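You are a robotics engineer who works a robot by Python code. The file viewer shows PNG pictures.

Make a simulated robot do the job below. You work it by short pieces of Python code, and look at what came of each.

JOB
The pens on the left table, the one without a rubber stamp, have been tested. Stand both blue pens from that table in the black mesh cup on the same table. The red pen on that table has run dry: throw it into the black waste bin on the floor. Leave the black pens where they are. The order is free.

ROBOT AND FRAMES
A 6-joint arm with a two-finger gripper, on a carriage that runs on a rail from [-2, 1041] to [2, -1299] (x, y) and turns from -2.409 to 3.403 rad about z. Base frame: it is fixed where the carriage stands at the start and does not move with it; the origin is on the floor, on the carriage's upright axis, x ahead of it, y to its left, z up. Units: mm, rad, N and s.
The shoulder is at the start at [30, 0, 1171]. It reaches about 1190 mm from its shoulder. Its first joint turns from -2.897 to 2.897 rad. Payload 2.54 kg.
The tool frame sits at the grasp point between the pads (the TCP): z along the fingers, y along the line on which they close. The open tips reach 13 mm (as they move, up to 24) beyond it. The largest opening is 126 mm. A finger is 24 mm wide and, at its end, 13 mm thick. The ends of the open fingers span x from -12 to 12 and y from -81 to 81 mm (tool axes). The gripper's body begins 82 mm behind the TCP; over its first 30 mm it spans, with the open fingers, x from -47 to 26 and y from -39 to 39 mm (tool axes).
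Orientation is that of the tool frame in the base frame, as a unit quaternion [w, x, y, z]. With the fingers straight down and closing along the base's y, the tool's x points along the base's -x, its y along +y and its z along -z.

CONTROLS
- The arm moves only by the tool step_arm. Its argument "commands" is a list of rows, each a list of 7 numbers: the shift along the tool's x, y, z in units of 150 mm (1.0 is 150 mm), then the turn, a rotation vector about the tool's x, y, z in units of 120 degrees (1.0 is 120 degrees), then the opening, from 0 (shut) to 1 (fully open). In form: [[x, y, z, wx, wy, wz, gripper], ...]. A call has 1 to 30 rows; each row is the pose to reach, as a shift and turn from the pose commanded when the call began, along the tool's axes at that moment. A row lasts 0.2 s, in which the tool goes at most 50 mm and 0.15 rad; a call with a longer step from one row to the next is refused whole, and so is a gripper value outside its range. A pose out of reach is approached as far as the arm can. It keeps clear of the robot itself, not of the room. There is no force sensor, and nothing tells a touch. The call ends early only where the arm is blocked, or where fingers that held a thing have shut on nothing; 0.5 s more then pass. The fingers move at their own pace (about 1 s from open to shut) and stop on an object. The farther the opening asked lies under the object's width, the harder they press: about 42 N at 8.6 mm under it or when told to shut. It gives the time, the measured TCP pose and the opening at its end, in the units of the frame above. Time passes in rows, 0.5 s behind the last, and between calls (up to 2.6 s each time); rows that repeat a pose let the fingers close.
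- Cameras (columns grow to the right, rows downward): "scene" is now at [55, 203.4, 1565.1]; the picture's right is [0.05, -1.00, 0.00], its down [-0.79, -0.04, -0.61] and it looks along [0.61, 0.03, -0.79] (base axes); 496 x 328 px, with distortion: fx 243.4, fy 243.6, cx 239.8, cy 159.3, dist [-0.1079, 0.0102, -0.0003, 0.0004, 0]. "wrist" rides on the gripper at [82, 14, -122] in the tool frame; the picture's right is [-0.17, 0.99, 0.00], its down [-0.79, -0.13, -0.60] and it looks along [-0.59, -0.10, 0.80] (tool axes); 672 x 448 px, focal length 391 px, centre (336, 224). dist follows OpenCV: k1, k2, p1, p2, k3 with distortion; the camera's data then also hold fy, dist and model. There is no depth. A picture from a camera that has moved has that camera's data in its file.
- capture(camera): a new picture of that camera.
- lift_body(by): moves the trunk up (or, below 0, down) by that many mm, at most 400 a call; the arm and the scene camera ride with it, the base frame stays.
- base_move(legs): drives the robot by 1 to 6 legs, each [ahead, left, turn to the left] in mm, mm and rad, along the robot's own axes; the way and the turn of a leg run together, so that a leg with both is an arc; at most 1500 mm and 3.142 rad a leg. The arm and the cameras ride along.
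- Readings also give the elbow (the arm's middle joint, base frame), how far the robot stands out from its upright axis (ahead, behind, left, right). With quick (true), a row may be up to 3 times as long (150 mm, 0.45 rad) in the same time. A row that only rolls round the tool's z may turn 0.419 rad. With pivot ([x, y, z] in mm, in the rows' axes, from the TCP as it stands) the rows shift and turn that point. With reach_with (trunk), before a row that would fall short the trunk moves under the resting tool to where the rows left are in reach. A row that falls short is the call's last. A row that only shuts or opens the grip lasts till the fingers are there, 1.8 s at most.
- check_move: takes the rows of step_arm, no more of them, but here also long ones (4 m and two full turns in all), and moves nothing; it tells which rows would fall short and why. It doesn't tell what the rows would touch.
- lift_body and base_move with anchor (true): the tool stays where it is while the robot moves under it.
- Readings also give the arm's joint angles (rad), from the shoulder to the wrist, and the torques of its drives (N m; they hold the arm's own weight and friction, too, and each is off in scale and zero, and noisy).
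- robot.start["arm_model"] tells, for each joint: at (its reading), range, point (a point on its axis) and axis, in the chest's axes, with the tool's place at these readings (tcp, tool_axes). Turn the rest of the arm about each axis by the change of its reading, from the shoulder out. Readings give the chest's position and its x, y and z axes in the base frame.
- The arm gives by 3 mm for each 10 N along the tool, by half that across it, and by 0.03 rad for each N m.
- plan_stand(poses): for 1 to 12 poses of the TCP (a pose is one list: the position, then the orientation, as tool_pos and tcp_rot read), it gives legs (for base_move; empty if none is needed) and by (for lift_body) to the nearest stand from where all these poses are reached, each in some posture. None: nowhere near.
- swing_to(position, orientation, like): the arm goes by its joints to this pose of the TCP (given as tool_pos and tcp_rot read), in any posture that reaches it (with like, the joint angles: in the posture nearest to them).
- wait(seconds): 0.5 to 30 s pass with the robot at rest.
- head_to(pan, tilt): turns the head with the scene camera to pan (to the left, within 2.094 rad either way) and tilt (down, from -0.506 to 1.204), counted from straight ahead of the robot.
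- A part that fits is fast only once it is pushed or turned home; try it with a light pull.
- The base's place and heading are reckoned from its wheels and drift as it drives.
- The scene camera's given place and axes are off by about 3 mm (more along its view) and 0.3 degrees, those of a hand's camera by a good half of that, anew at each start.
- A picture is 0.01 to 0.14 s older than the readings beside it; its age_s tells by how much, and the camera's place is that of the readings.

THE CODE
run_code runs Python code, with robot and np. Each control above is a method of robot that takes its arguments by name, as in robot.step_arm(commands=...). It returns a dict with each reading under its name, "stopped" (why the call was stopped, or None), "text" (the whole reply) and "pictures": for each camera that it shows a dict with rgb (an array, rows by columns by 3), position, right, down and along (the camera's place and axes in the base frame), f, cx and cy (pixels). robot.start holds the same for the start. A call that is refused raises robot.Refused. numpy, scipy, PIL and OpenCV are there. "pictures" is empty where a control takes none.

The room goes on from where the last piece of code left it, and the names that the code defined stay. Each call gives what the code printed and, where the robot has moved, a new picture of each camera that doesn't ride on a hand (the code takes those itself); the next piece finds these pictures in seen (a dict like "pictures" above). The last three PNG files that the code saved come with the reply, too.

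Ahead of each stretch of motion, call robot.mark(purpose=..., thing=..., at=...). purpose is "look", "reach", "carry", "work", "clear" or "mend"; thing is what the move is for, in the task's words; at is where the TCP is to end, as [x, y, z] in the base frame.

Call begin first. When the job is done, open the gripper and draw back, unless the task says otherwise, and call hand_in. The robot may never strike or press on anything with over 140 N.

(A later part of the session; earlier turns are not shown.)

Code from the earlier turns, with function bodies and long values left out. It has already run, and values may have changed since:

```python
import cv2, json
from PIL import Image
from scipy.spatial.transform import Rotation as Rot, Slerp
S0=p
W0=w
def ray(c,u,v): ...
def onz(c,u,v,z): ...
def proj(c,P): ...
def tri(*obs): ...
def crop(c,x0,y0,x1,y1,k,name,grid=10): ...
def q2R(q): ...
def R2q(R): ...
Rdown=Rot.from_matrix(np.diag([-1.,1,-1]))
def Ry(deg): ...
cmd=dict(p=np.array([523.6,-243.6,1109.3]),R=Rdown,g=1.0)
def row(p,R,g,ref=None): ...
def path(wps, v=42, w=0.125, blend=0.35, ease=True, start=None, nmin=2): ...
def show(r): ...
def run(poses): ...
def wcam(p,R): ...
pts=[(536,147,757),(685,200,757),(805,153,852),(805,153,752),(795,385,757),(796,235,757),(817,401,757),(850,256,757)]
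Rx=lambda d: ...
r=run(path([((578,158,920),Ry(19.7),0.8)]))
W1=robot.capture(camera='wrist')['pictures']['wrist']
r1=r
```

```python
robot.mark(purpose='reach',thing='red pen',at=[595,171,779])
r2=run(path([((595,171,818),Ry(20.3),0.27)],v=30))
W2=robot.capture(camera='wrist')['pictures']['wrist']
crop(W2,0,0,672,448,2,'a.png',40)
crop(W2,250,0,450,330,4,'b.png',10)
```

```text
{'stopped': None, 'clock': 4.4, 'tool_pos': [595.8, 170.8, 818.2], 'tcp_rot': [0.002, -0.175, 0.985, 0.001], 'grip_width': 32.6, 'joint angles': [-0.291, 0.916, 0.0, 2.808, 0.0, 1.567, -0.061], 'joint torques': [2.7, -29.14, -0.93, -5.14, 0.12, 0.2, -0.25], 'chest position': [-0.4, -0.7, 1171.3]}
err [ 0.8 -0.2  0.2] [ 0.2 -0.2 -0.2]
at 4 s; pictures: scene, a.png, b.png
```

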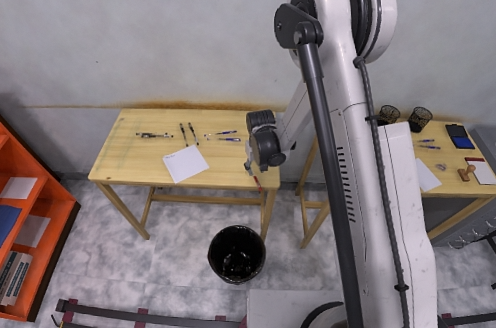

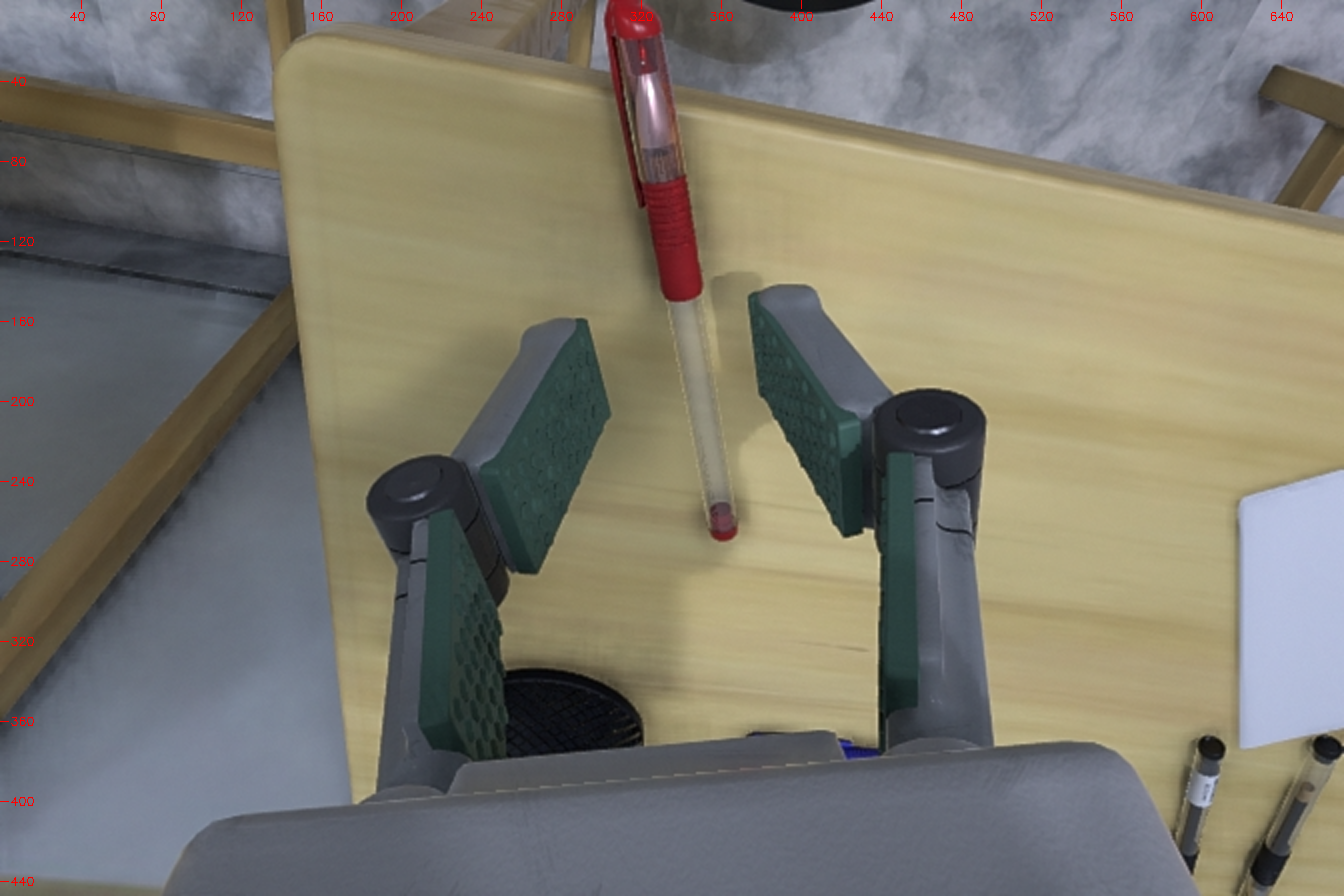

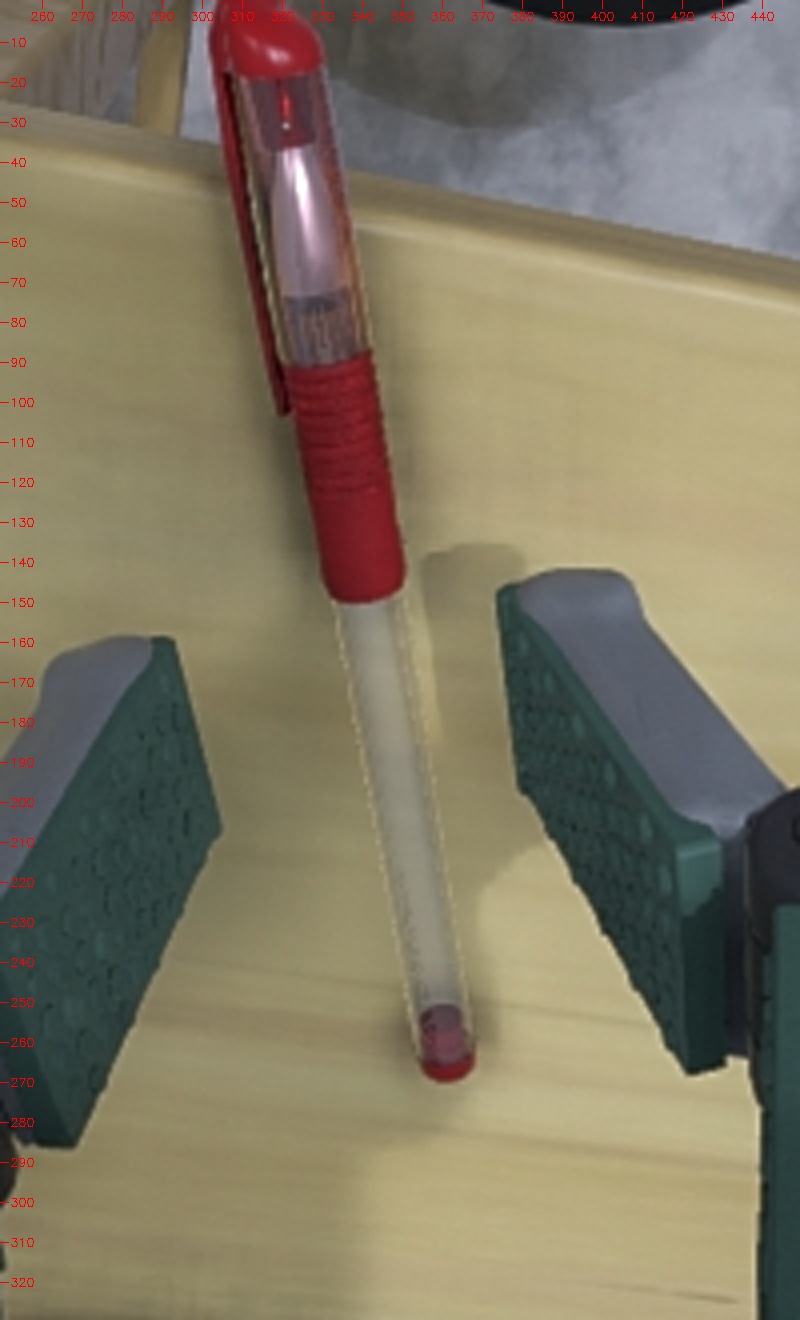

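```python
for n,a,b in [('red tail',(361,263.5),(365.5,201.5)),('plug',(359.3,250.5),(364.3,192.7)),('grip end',(340.7,149.8),(351.3,114.3)),('grip start',(332,90),(346,73)),('clip',(320.5,103),(338.3,83)),('paper',(618.7,249),(552.5,189.5)),('paper2',(620,373.7),(568,298)),('k',(663.5,373),(600.5,297)),('corner',(146,26),(225,33))]:
    print(n,tri((W2,*a),(W1,*b)))
def totool(r,P): return q2R(r['tcp_rot']).inv().apply(np.array(P)-np.array(r['tool_pos']))
def toolcam(c,r):
    R=q2R(r['tcp_rot']).inv()
    return dict(position=totool(r,c['position']),right=R.apply(c['right']),down=R.apply(c['down']),along=R.apply(c['along']),f=c['f'],cx=c['cx'],cy=c['cy'])
TC=toolcam(W2,r2);print(TC['position'])
def onplane(c,u,v,k,val):
    o,d=ray(c,u,v);return o+d*(val-o[k])/d[k]
for uv,x in [((293,159.5),11),((304.7,207),-11),((373.7,147.5),11),((379,196),-11)]:
    print(uv,onplane(TC,*uv,0,x),onplane(TC,*uv,2,24),onplane(TC,*uv,2,21))
# photometric plane sweep on the table top
def sweep(A,B,xs,ys,zs,maskf):
    X,Y=np.meshgrid(xs,ys);out=[]
    for z in zs:
        P=np.stack([X.ravel(),Y.ravel(),np.full(X.size,z)],1);ims=[]
        for c in (A,B):
            uv=proj(c,P).reshape(*X.shape,2).astype(np.float32)
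            g=cv2.remap(c['rgb'].astype(np.float32),uv[...,0],uv[...,1],cv2.INTER_LINEAR)
            ims.append(cv2.GaussianBlur(g,(0,0),1.2)-cv2.GaussianBlur(g,(0,0),6))
        out.append(np.corrcoef(ims[0].ravel(),ims[1].ravel())[0,1])
    return zs[int(np.argmax(out))],round(max(out),3)
zs=np.arange(735,775,.5)
for n,xs,ys in [('paper',np.arange(620,680,.7),np.arange(340,370,.7)),('paper2',np.arange(735,775,.7),np.arange(425,460,.7)),('woodL',np.arange(570,610,.5),np.arange(85,140,.5)),('woodR',np.arange(570,620,.5),np.arange(230,340,.5)),('woodR2',np.arange(620,720,.5),np.arange(310,345,.5))]:
    print(n,sweep(W1,W2,xs,ys,zs,None))
```

```text
red tail (array([675.5, 201.2, 755.7]), [0.6, 0.6])
plug (array([671.5, 199.7, 748.1]), [0.5, 0.5])
grip end (array([600.7, 173.6, 755.9]), [0.6, 0.6])
grip start (array([574.6, 164.5, 746.2]), [0.4, 0.4])
clip (array([584.6, 160.4, 739. ]), [0.2, 0.2])
paper (array([637.5, 358.3, 752.1]), [0.4, 0.4])
paper2 (array([762.4, 444.7, 750.8]), [0.6, 0.6])
k (array([752.4, 475.9, 753.2]), [1.1, 1.1])
corner (array([564.4,  75.1, 737.6]), [0.1, 0.1])
[  82.2   13.7 -120.5]
(293, 159.5) [ 11.  -16.4  25.7] [ 11.8 -16.   24. ] [ 13.3 -15.4  21. ]
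(304.7, 207) [-11.  -16.   22.6] [-11.9 -16.3  24. ] [-10.  -15.7  21. ]
(373.7, 147.5) [11.  17.2 25.4] [11.7 17.2 24. ] [13.2 17.1 21. ]
(379, 196) [-11.   16.9  23. ] [-11.6  17.   24. ] [-9.7 16.9 21. ]
paper (np.float64(752.5), np.float64(0.389))
paper2 (np.float64(758.0), np.float64(0.65))
woodL (np.float64(745.0), np.float64(0.637))
woodR (np.float64(745.5), np.float64(0.149))
woodR2 (np.float64(736.5), np.float64(0.029))
at 4 s; pictures: none, as the robot has not moved
```

```python
def tiles(items,name,h=14,k=12,cols=4):
    ts=[]
    for c,u,v in items:
        M=np.array([[k,0,(h-u)*k],[0,k,(h-v)*k]],float)
        t=cv2.warpAffine(c['rgb'],M,(2*h*k,2*h*k),flags=cv2.INTER_CUBIC)
        cv2.drawMarker(t,(h*k,h*k),(0,255,0),cv2.MARKER_CROSS,14,1);cv2.putText(t,f'{u:.1f},{v:.1f}',(4,14),0,.5,(0,255,0),1);t[-2:]=0;t[:,-2:]=0
        ts.append(t)
    while len(ts)%cols: ts.append(np.zeros_like(ts[0]))
    Image.fromarray(np.vstack([np.hstack(ts[i:i+cols]) for i in range(0,len(ts),cols)])).save(name)
tiles([(S0,209,167.3),(W1,552.5,189.5),(W2,618.7,249),(W0,629,11),(S0,194.3,144),(W1,568,298),(W2,620,373.7),(W1,225,33),(S0,186.7,145),(W1,600.5,297),(W2,663.5,373),(W2,146,26),(S0,197.3,143.5),(W1,556,298),(W2,605,373.5),(S0,278.5,186)],'a.png')
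def fk(r):
    q=r['joint angles'];rr=447.2*np.sin(q[1])+412.8*np.sin(q[3])+100;z=447.2*np.cos(q[1])+412.8*np.cos(q[3])
    R=Rot.from_euler('z',-q[0])*Rot.from_euler('x',q[4])*Rot.from_euler('y',q[5])
    wc=np.array([30+rr*np.cos(q[0]),-rr*np.sin(q[0]),z])+np.array(r['chest position'])
    return wc+R.apply([235.7,0,0])
for r,c in ((robot.start,W0),(r1,W1),(r2,W2)): print(fk(r),r['tool_pos'],c['position'],toolcam(c,r)['position'],toolcam(c,r)['along']*1000)
```

```text
[ 523.1 -243.4 1110.1] [523.8, -243.6, 1108.7] [ 441.1 -230.3 1231.4] [  82.5   13.3 -122.9] [-587.3  -96.8  803.5]
[576.1 157.  920.3] [577.1, 157.7, 920.5] [ 494.3  142.  1041. ] [  83.2   13.4 -120.5] [-590.1 -101.   801. ]
[595.5 168.8 817.9] [595.8, 170.8, 818.2] [513.5 155.  938.4] [  82.2   13.7 -120.5] [-587.5  -98.6  803.1]
at 4 s; pictures: a.png
```

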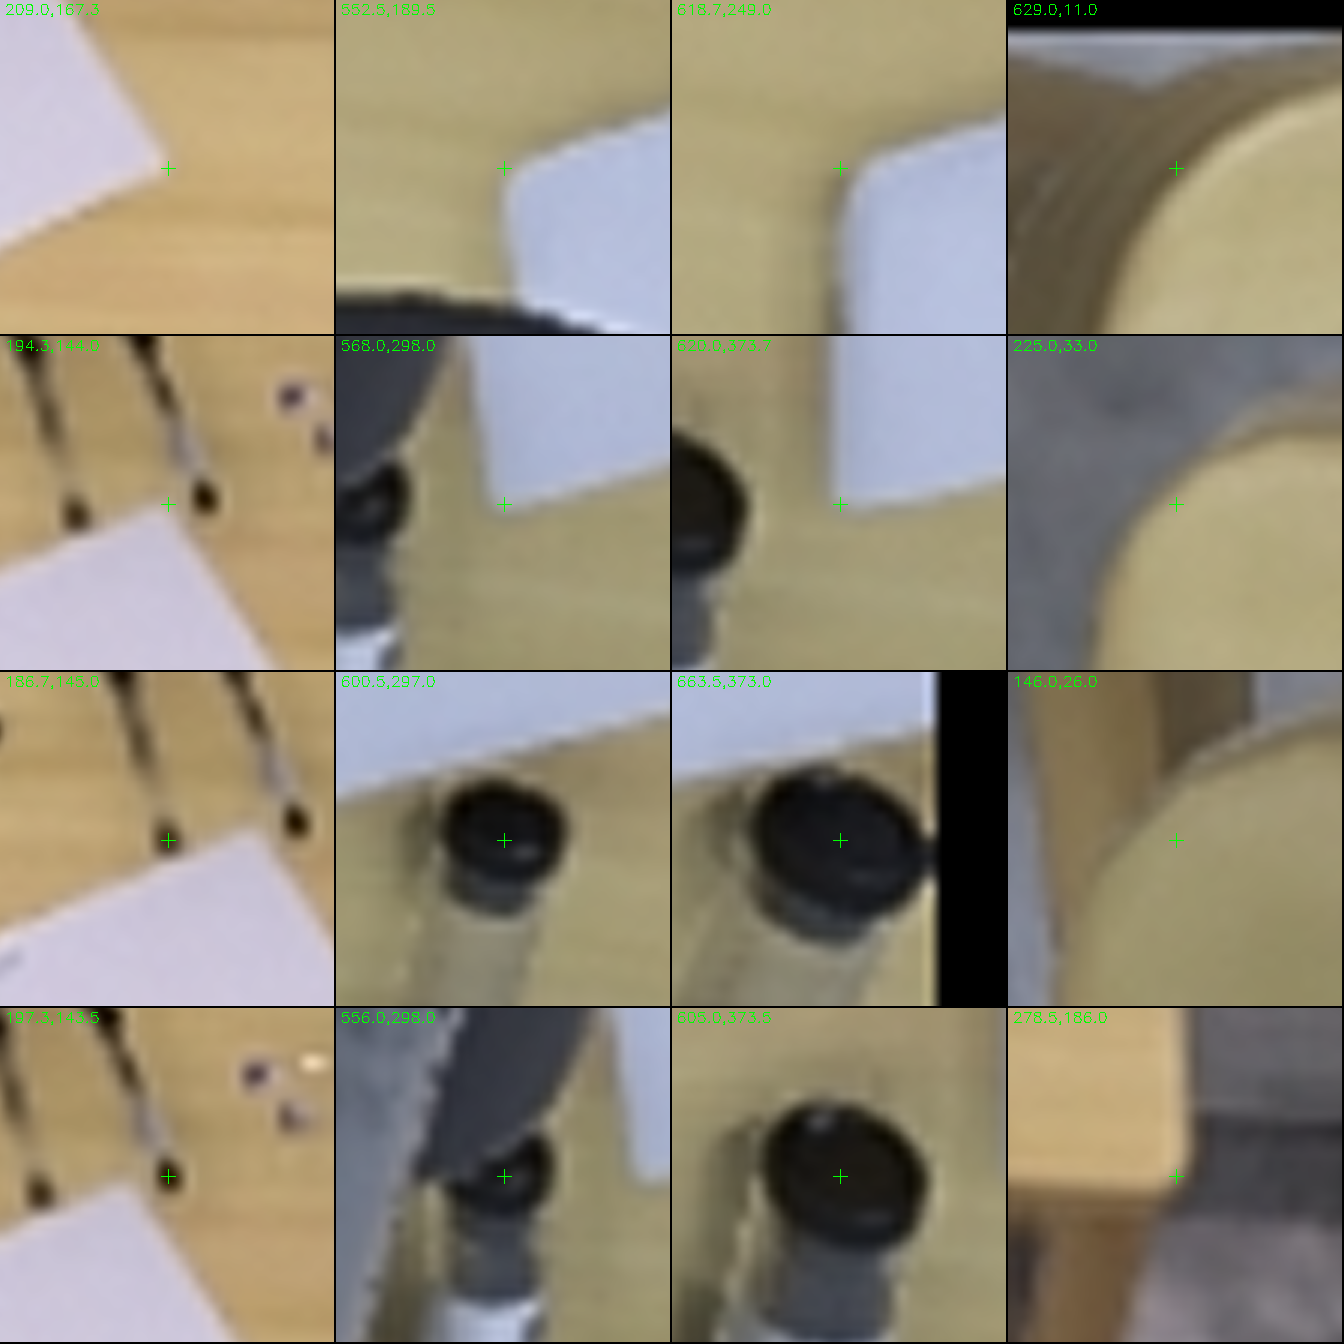

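```python
from scipy.optimize import least_squares
def pert(c,dp,dr):
    A=np.stack([c['right'],c['down'],c['along']],1);B=A@Rot.from_rotvec(dr).as_matrix()
    d=dict(c);d.update(position=c['position']+A@dp,right=B[:,0],down=B[:,1],along=B[:,2]);return d
def bundle(cams,obs):
    names=list(cams);n=len(names)
    def unpack(x):
        cs={}
        for i,k in enumerate(names):
            m=x[1:7]*[1.7,1.7,2.2,.003,.003,.003] if k[0]=='W' else x[7:13]*[3,3,5,.005,.005,.005]
            e=x[13+6*i:19+6*i]*[.6,.6,.6,.0015,.0015,.0015]+m
            cs[k]=pert(cams[k],e[:3],e[3:])
        return x[0],cs,x[13+6*n:].reshape(-1,3)
    def f(x):
        zt,cs,P=unpack(x);res=list(x[1:13+6*n])
        for Pi,(nm,h,sh,sp,o) in zip(P,obs):
            if h is not None: res.append((Pi[2]-zt-h)/sh)
            for k,uv in o.items(): res+=list((proj(cs[k],Pi)[0]-uv)/sp)
        return np.array(res)
    x0=np.r_[752,np.zeros(12+6*n),np.concatenate([tri(*[(cams[k],*uv) for k,uv in o[4].items()])[0] for o in obs])]
    s=least_squares(f,x0,loss='soft_l1');C=np.linalg.inv(s.jac.T@s.jac)
    zt,cs,P=unpack(s.x);print('zt',round(zt,1),'+-',round(C[0,0]**.5,1),'cost',round(s.cost,1),'mounts',s.x[1:13])
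    for Pi,o in zip(P,obs): print(o[0],Pi)
    return zt,cs,P,s.x
cams=dict(S0=S0,W0=W0,W1=W1,W2=W2)
obs=[('paper',1.5,2,.5,dict(S0=(209,167.1),W1=(552.7,189.7),W2=(619.5,249))),
('paper2',.5,1,.5,dict(S0=(194,143.5),W1=(567.3,299),W2=(619.3,374.7))),
('k',4.5,.5,.4,dict(S0=(186.6,144.9),W1=(600.5,296.5),W2=(663.3,373.3))),
('k2',4.5,.5,.4,dict(S0=(197.3,143.4),W1=(555.2,297.2),W2=(605.4,373.3))),
('corner',-.5,1,1.,dict(S0=(278.5,186.3),W0=(629,11),W1=(224,32),W2=(143.8,22.8))),
('red tail',4.5,.5,.6,dict(S0=(247.4,160),W1=(365.5,202.3),W2=(361,264))),
('grip end',6,2,.7,dict(S0=(253.7,175.5),W1=(351.3,113.3),W2=(340.7,148))),
('b2 cap',6,2,.7,dict(S0=(240.3,139.8),W1=(375,295))),
('b1 cap',6,2,.7,dict(S0=(235.3,130.9),W1=(384.5,331))),
('b2 grip',5,1,.6,dict(S0=(225.3,138.8),W1=(436,305))),
('b1 grip',5,1,.6,dict(S0=(222,132.7),W1=(441,329))),
('cup',2,2,1.2,dict(S0=(258.6,138.5),W0=(645,189),W1=(296.5,292))),
('rp1',None,0,.5,dict(S0=(385,146.3),W0=(249.5,231.5))),
('rp2',None,0,.5,dict(S0=(386.5,143.3),W0=(242.5,243.3))),
('rp3',None,0,.5,dict(S0=(441.5,183.2),W0=(59.5,137))),
]
zt,cs,P,xx=bundle(cams,obs)
print(onz(cs['W2'],332,90,zt+7),onz(cs['W2'],321,25,zt+5),onz(cs['W2'],361,264,zt+5))
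```

```text
zt 748.5 +- 2.9 cost 6.2 mounts [-0.1  0.2 -0.   0.4 -0.1 -0.4  0.   0.3  0.  -0.7 -0.5  0.3]
paper [638.6 360.4 749.9]
paper2 [765.1 446.1 749.3]
k [751.9 475.2 753. ]
k2 [761.1 428.2 752.9]
corner [561.3  76.8 747.2]
red tail [678.3 201.7 753. ]
grip end [600.4 173.2 754.7]
b2 cap [790.  237.1 754.4]
b1 cap [846.2 261.9 754.4]
b2 grip [794.7 306.2 753.5]
b1 grip [832.5 325.  753.5]
cup [802.4 155.7 752.2]
rp1 [ 779.  -420.1  759.4]
rp2 [ 808.2 -442.7  748.1]
rp3 [ 593.2 -624.4  749.5]
[572.1 163.5 755.5] [546.4 154.  753.5] [678.1 201.6 753.5]
at 4 s; pictures: none, as the robot has not moved
```

```python
robot.mark(purpose='reach',thing='red pen',at=[594,171.3,775])
print(robot.check_move(commands=[row((594,171.3,770),Ry(20),0.27)])['text'])
r3=run(path([((594,171.3,775),Ry(20),0.25)],v=16))
W3=robot.capture(camera='wrist')['pictures']['wrist']
crop(W3,0,0,672,448,2,'a.png',40)
crop(W3,240,0,450,330,4,'b.png',10)
```

```text
every row is in reach
{'stopped': None, 'clock': 5.5, 'tool_pos': [595.9, 172.3, 774.7], 'tcp_rot': [0.002, -0.175, 0.985, 0.001], 'grip_width': 32.6, 'joint angles': [-0.295, 1.011, 0.0, 2.868, 0.0, 1.567, -0.058], 'joint torques': [1.76, -29.14, -0.22, -4.07, 0.05, 0.09, -0.13], 'chest position': [-0.4, -0.7, 1171.3]}
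err [ 1.9  1.  -0.3] [ 0.2 -0.2  0.1]
at 6 s; pictures: scene, a.png, b.png
```

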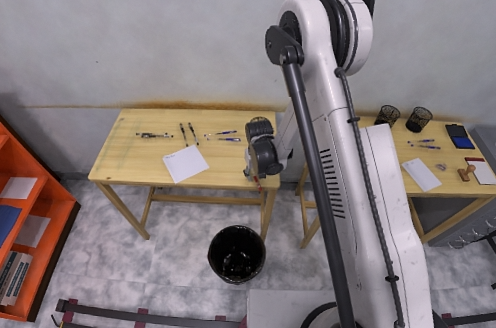

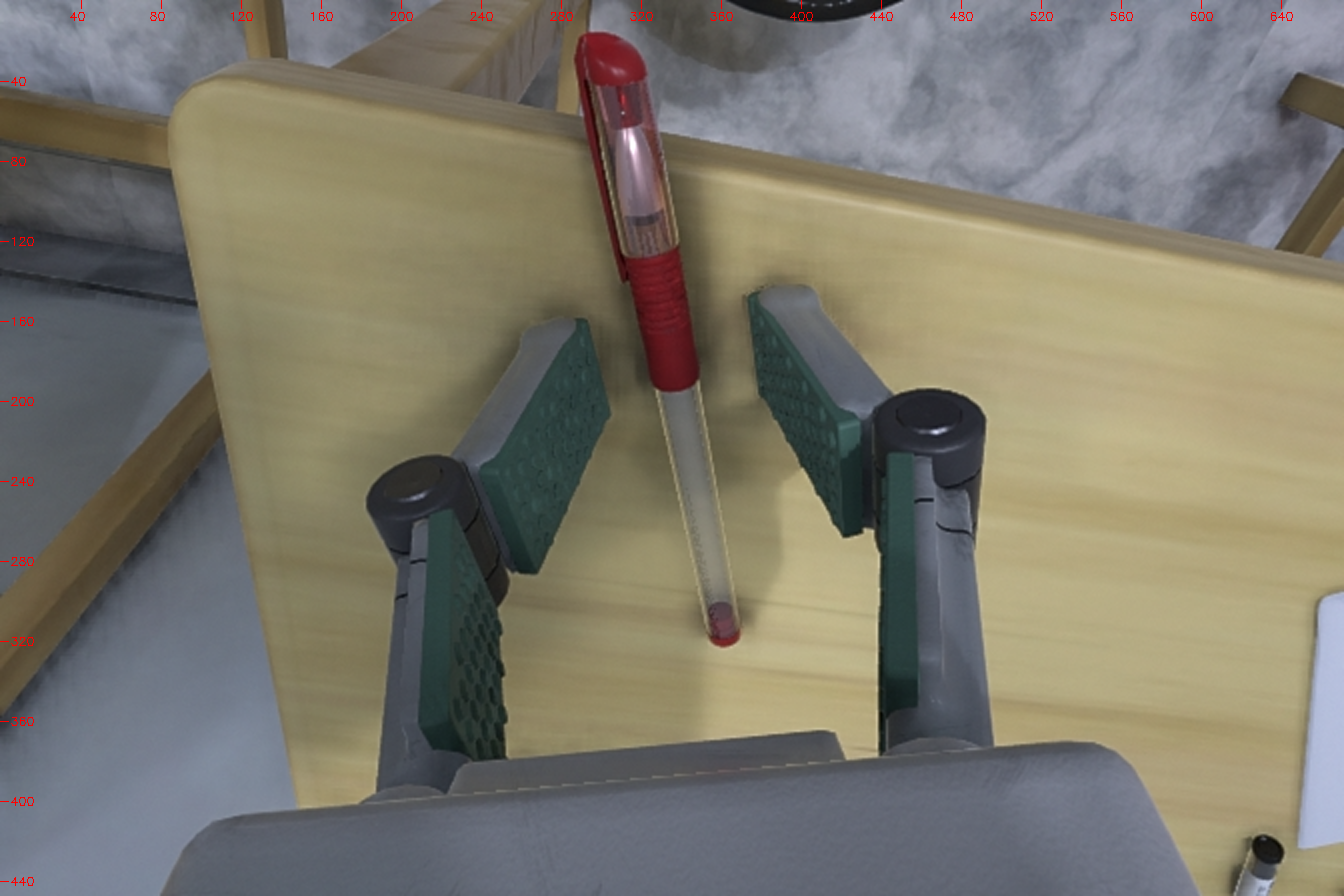

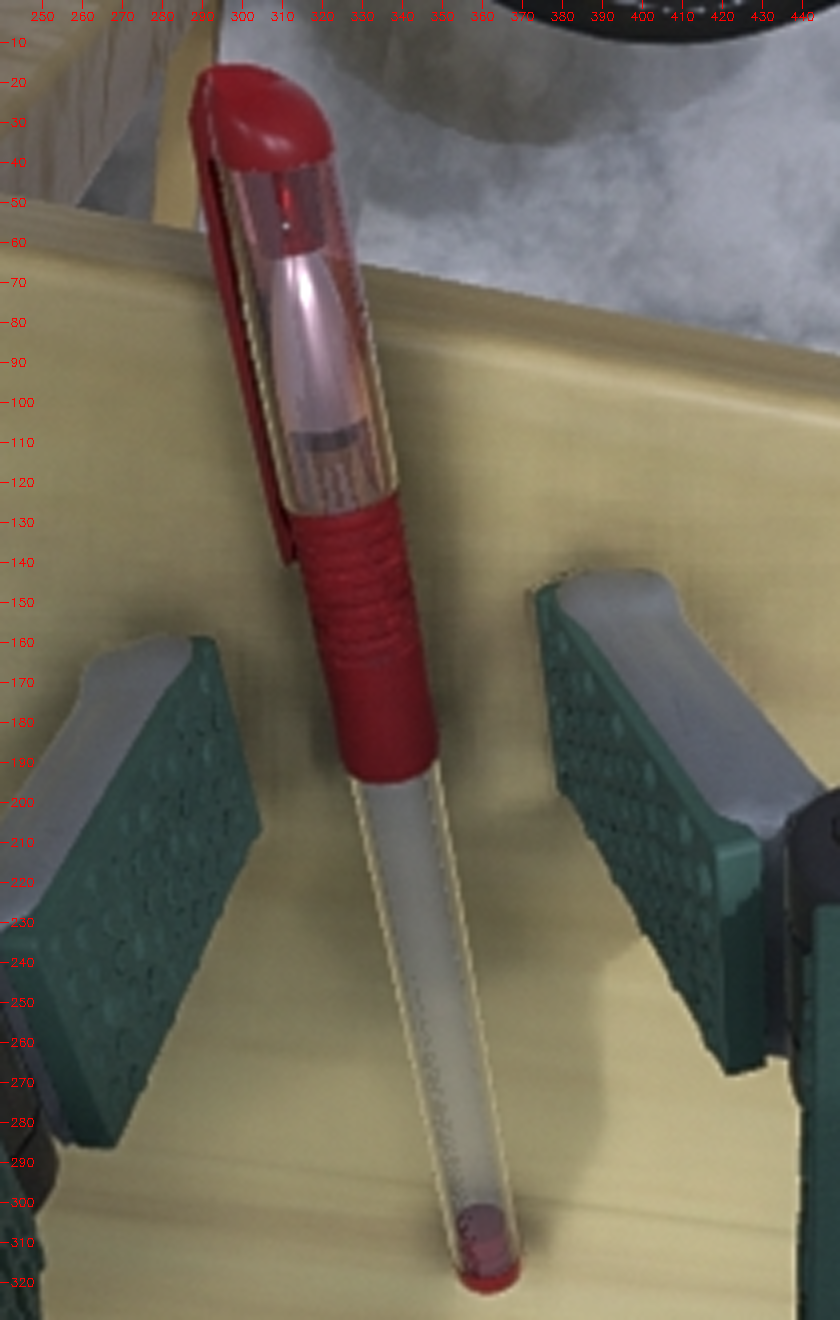

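```python
rimS=[(236,224.7),(222,228.5),(212,238),(207.5,254),(211,268),(222,279),(236,283),(250,278.5),(261,269),(265,254),(262,238),(251,228.5)]
rimW=[(W3,408,10.5),(W3,380,6),(W3,435,5.5),(W1,400,11),(W1,375,6.5),(W1,420,8),(W2,405,6)]
def f(x):
    return [np.linalg.norm(onz(c,u,v,x[2])[:2]-x[:2])-x[3] for c,u,v in [(cs['S0'],*a) for a in rimS]+rimW]
s=least_squares(f,[430,240,300,145]);print(s.x,s.fun)
robot.mark(purpose='reach',thing='red pen',at=[594,171.3,775])
r4=run([(cmd['p'],cmd['R'],0.0)])
W4=robot.capture(camera='wrist')['pictures']['wrist']
crop(W4,0,0,672,448,2,'a.png',40)
```

```text
[432.2 242.3 292.6 150.4] [-0.7 -0.   0.  -0.7  0.5  0.8  2.1 -2.6  0.1 -2.8  4.2 -0.7 -0.4 -0.3
 -2.5  1.3  0.6  0.7  0.3]
{'stopped': None, 'clock': 6.5, 'tool_pos': [595.5, 172.3, 774.7], 'tcp_rot': [0.002, -0.175, 0.985, 0.001], 'grip_width': 9.2, 'joint angles': [-0.295, 1.011, 0.0, 2.869, 0.0, 1.567, -0.058], 'joint torques': [0.95, -29.71, -0.95, -5.73, -0.08, 0.07, -0.25], 'chest position': [-0.5, -0.7, 1171.3]}
err [ 1.5  1.  -0.3] [ 0.2 -0.2  0.1]
at 7 s; pictures: scene, a.png
```

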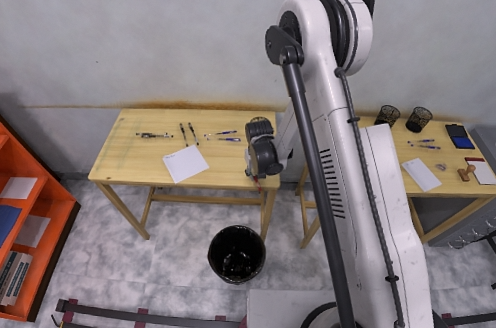

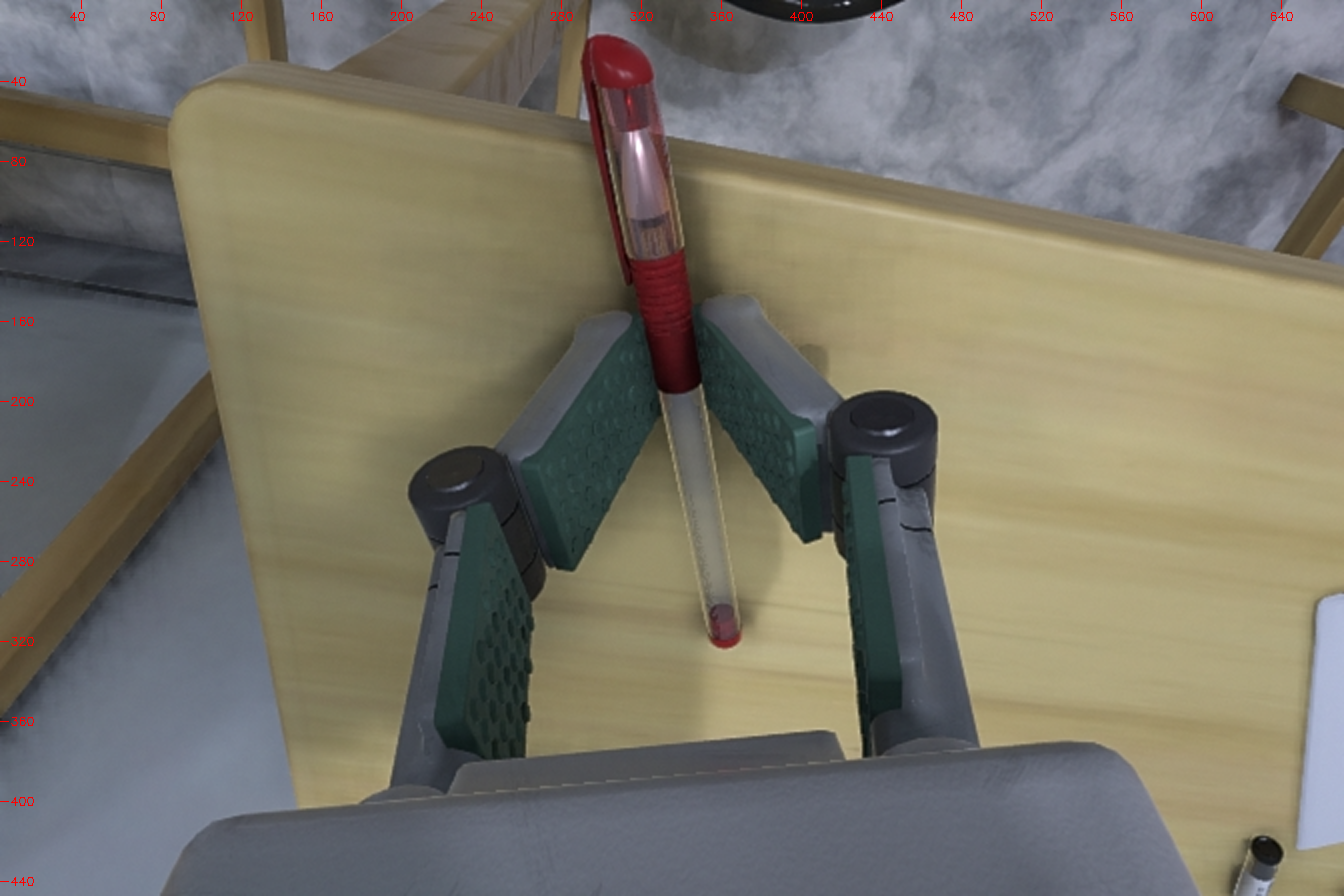

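```python
robot.mark(purpose='carry',thing='red pen',at=[425,240,600])
ps=path([((592,172,835),Ry(20),0),((425,240,900),Ry(20),0)],v=36)
print(robot.check_move(commands=[row(*a) for a in ps])['text'])
r5=run(ps)
W5=robot.capture(camera='wrist')['pictures']['wrist']
crop(W5,0,0,672,448,2,'a.png',40)
def ik(p,R,chz,cy=-.7):
    wc=np.array(p)-R.apply([0,0,235.7])-[29.5,cy,chz]
    a=np.arctan2(wc[1],wc[0]);rr=np.hypot(*wc[:2])-100;z=wc[2];d=np.hypot(rr,z)
    if d>860: return None
    b=np.arctan2(rr,z);q2=b-np.arccos((447.2**2+d*d-412.8**2)/(2*447.2*d));q3=b+np.arccos((412.8**2+d*d-447.2**2)/(2*412.8*d))
    M=Rot.from_euler('z',-a)*R*Rdown.inv()*Rot.from_euler('y',np.pi/2)
    e=M.as_euler('XYX')
    return np.round([-a,q2,q3,*e],2).tolist()
print(ik(r5['tool_pos'],q2R(r5['tcp_rot']),1171.3))
for chz in (871,921,971):
    print(chz)
    for p_,R_ in [((793,290,880),Ry(-90)),((793,290,775),Ry(-90)),((836,310,880),Ry(-78)),((836,310,775),Ry(-78)),((810,240,950),Rx(-40)*Ry(-90)),((802,190,990),Rx(-75)*Ry(-90)),((802,180,870),Rx(-75)*Ry(-90)),((802,180,870),Rx(-75)*Ry(90)),((793,290,775),Ry(90))]:
        print(p_,ik(p_,R_,chz))
```

```text
every row is in reach
{'stopped': None, 'clock': 8.8, 'tool_pos': [426.6, 240.1, 900.1], 'tcp_rot': [0.002, -0.175, 0.985, 0.001], 'grip_width': 9.2, 'joint angles': [-0.545, 0.62, 0.0, 2.889, -0.002, 1.567, 0.194], 'joint torques': [1.67, -20.49, -1.03, -4.36, 0.16, 0.04, -0.29], 'chest position': [-0.6, -0.8, 1171.3]}
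err [1.6 0.1 0.1] [ 0.2 -0.2  0.1]
[-0.54, 0.62, 2.89, 0.0, 1.57, 0.19]
871
(793, 290, 880) [-0.36, 0.77, 1.76, -0.0, 1.57, 1.93]
(793, 290, 775) [-0.36, 0.85, 1.96, -0.0, 1.57, 1.93]
(836, 310, 880) [-0.37, 0.91, 1.64, -0.0, 1.57, 1.73]
(836, 310, 775) [-0.37, 0.97, 1.85, -0.0, 1.57, 1.73]
(810, 240, 950) [-0.47, 0.94, 1.58, -0.64, 1.86, 1.94]
(802, 190, 990) [-0.5, 0.98, 1.74, -1.28, 2.05, 1.71]
(802, 180, 870) [-0.49, 1.07, 1.96, -1.28, 2.04, 1.71]
(802, 180, 870) [-0.49, 1.07, 1.96, -1.28, 2.04, -1.43]
(793, 290, 775) [-0.36, 0.85, 1.96, 0.0, 1.57, -1.21]
921
(793, 290, 880) [-0.36, 0.8, 1.86, -0.0, 1.57, 1.93]
(793, 290, 775) [-0.36, 0.9, 2.05, -0.0, 1.57, 1.93]
(836, 310, 880) [-0.37, 0.93, 1.75, -0.0, 1.57, 1.73]
(836, 310, 775) [-0.37, 1.01, 1.94, -0.0, 1.57, 1.73]
(810, 240, 950) [-0.47, 0.95, 1.69, -0.64, 1.86, 1.94]
(802, 190, 990) [-0.5, 1.01, 1.83, -1.28, 2.05, 1.71]
(802, 180, 870) [-0.49, 1.13, 2.03, -1.28, 2.04, 1.71]
(802, 180, 870) [-0.49, 1.13, 2.03, -1.28, 2.04, -1.43]
(793, 290, 775) [-0.36, 0.9, 2.05, 0.0, 1.57, -1.21]
971
(793, 290, 880) [-0.36, 0.84, 1.95, -0.0, 1.57, 1.93]
(793, 290, 775) [-0.36, 0.96, 2.13, -0.0, 1.57, 1.93]
(836, 310, 880) [-0.37, 0.96, 1.84, -0.0, 1.57, 1.73]
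(836, 310, 775) [-0.37, 1.07, 2.01, -0.0, 1.57, 1.73]
(810, 240, 950) [-0.47, 0.98, 1.79, -0.64, 1.86, 1.94]
(802, 190, 990) [-0.5, 1.06, 1.91, -1.28, 2.05, 1.71]
(802, 180, 870) [-0.49, 1.19, 2.09, -1.28, 2.04, 1.71]
(802, 180, 870) [-0.49, 1.19, 2.09, -1.28, 2.04, -1.43]
(793, 290, 775) [-0.36, 0.96, 2.13, 0.0, 1.57, -1.21]
at 9 s; pictures: scene, a.png
```

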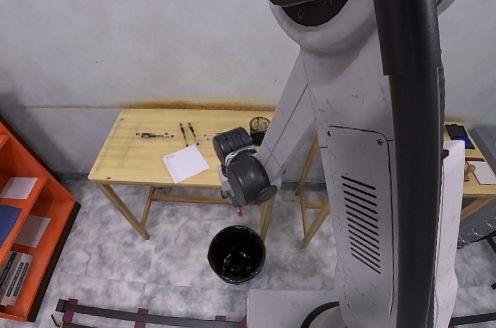

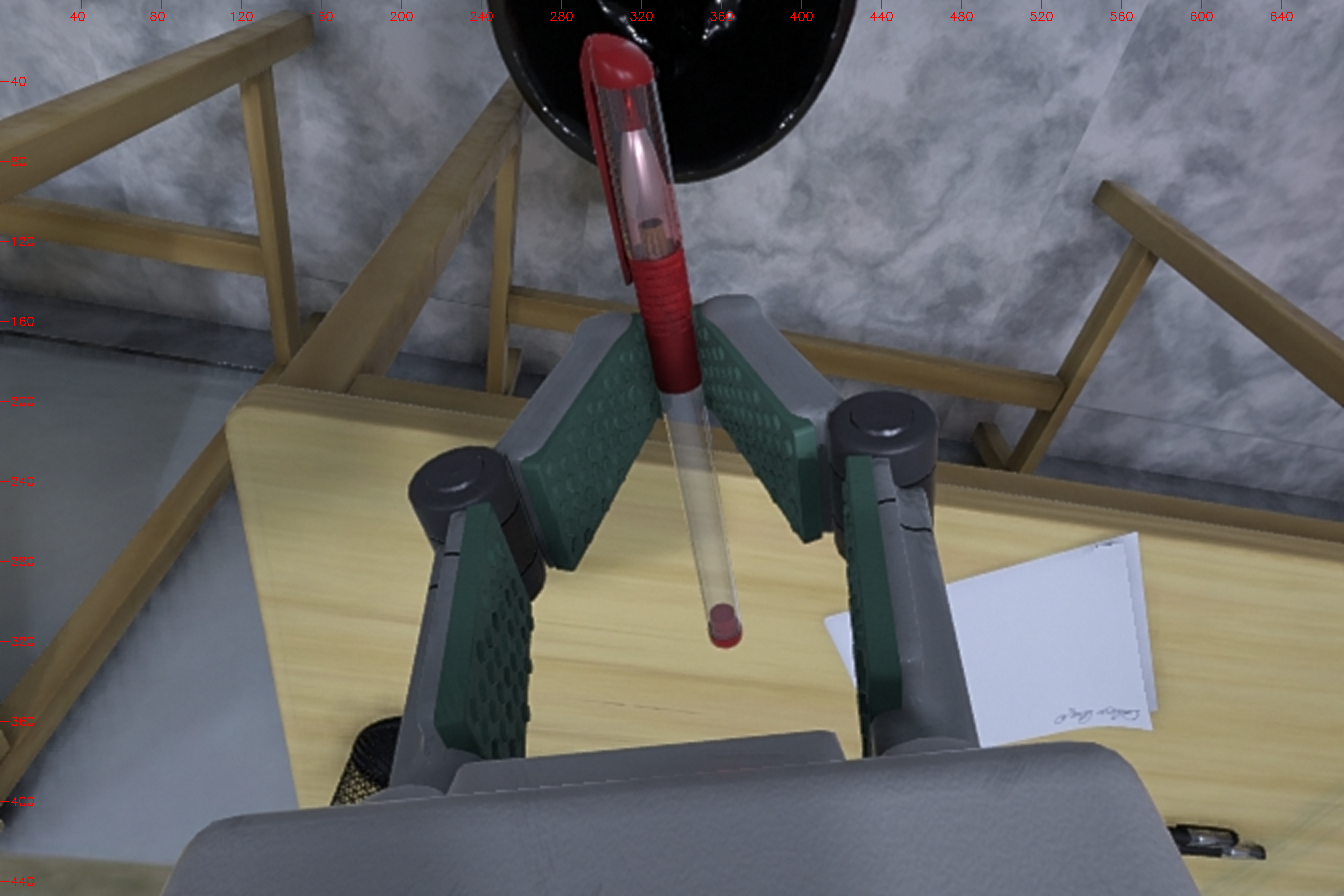

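```python
print(r5['stands out'])
rimW+=[(W5,345,91),(W5,380,77),(W5,410,44),(W5,426,4),(W5,245,4),(W5,256,40),(W5,285,74)]
s=least_squares(f,[430,240,300,145]);print(s.x,s.fun)
robot.mark(purpose='carry',thing='red pen',at=[425,240,600])
r6=robot.lift_body(by=-300);show(r6)
cmd['p']=cmd['p']+[0,0,r6['chest position'][2]-1171.3]
W6=robot.capture(camera='wrist')['pictures']['wrist']
crop(W6,0,0,672,448,2,'a.png',40)
```

```text
[478.0, 238.0, 1271.0, 1529.0]
[433.4 240.6 287.9 150.3] [ 0.3  1.9  2.4  1.6  2.5  1.9  2.4 -3.1 -1.  -4.   3.4 -0.7 -0.5 -1.
 -1.9  1.2 -0.2  1.2  0.3  0.3 -2.7 -5.  -2.4  0.4  1.9  0.9]
{'stopped': None, 'clock': 13.0, 'tool_pos': [427.4, 240.3, 599.9], 'tcp_rot': [0.002, -0.175, 0.985, 0.001], 'grip_width': 9.2, 'joint angles': [-0.545, 0.62, 0.0, 2.887, 0.0, 1.567, 0.192], 'joint torques': [2.84, -21.44, -0.65, -4.93, 0.05, 0.11, -0.25], 'chest position': [0.1, -0.1, 870.8]}
at 13 s; pictures: scene, a.png
```

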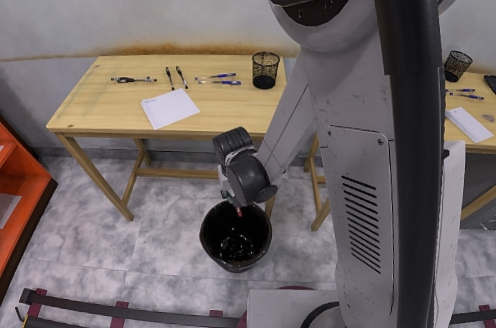

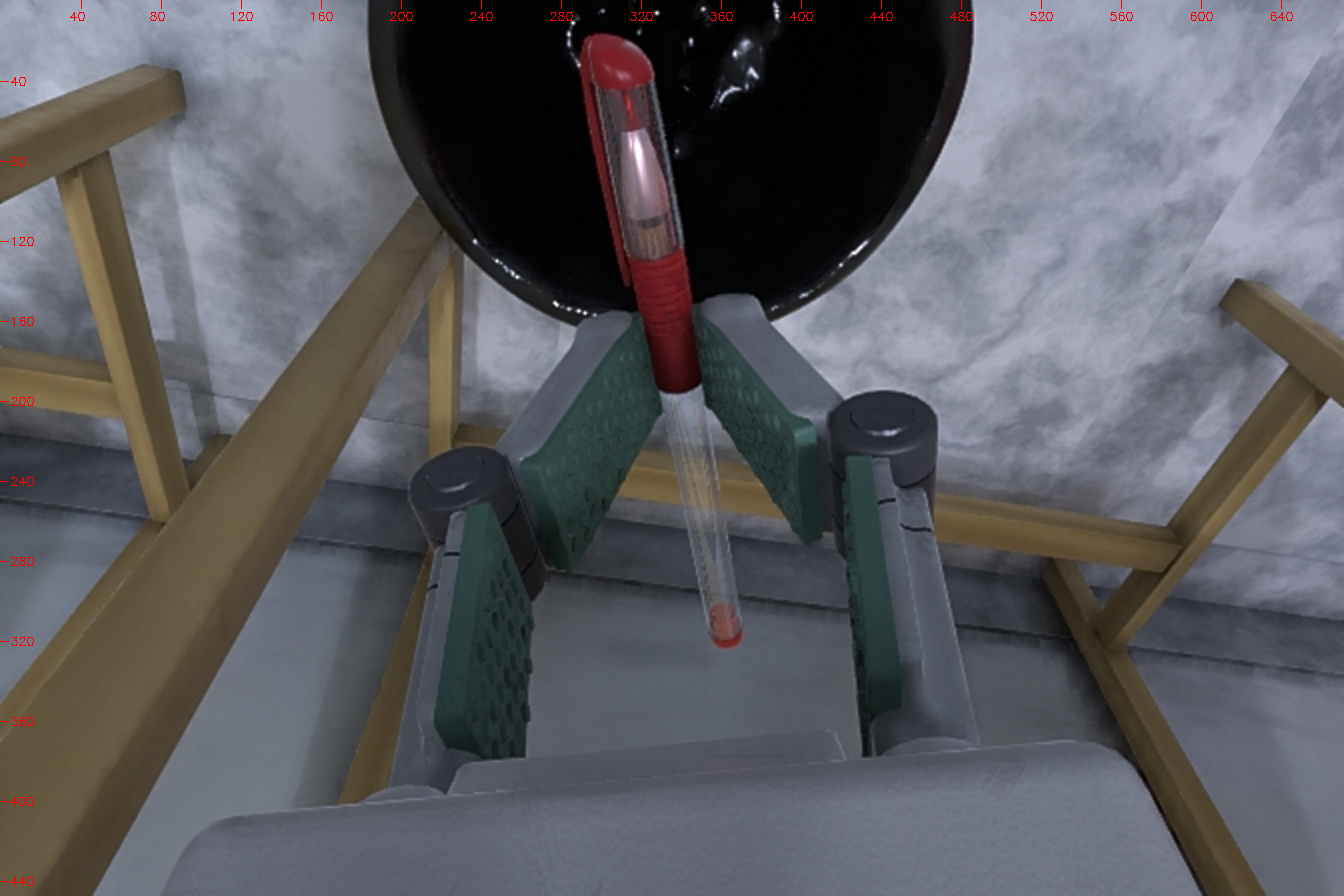

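```python
S6=seen['scene']
robot.mark(purpose='clear',thing='red pen',at=[425,240,600])
r7=run([(cmd['p'],cmd['R'],0.26)])
W7=robot.capture(camera='wrist')['pictures']['wrist']
S7=robot.capture(camera='scene')['pictures']['scene']
crop(W7,0,0,672,448,2,'a.png',40)
crop(S7,190,190,285,285,8,'b.png',10)
crop(S7,160,40,295,115,11,'c.png',5)
```

```text
{'stopped': None, 'clock': 13.7, 'tool_pos': [427.4, 240.3, 600.1], 'tcp_rot': [0.002, -0.175, 0.985, 0.001], 'grip_width': 31.5, 'joint angles': [-0.545, 0.62, 0.0, 2.885, 0.0, 1.567, 0.192], 'joint torques': [1.45, -21.18, -0.67, -4.66, 0.08, 0.09, -0.31], 'chest position': [0.1, -0.1, 870.8]}
err [2.4 0.3 0.6] [ 0.2 -0.2  0.1]
at 14 s; pictures: scene, a.png, b.png, c.png
```

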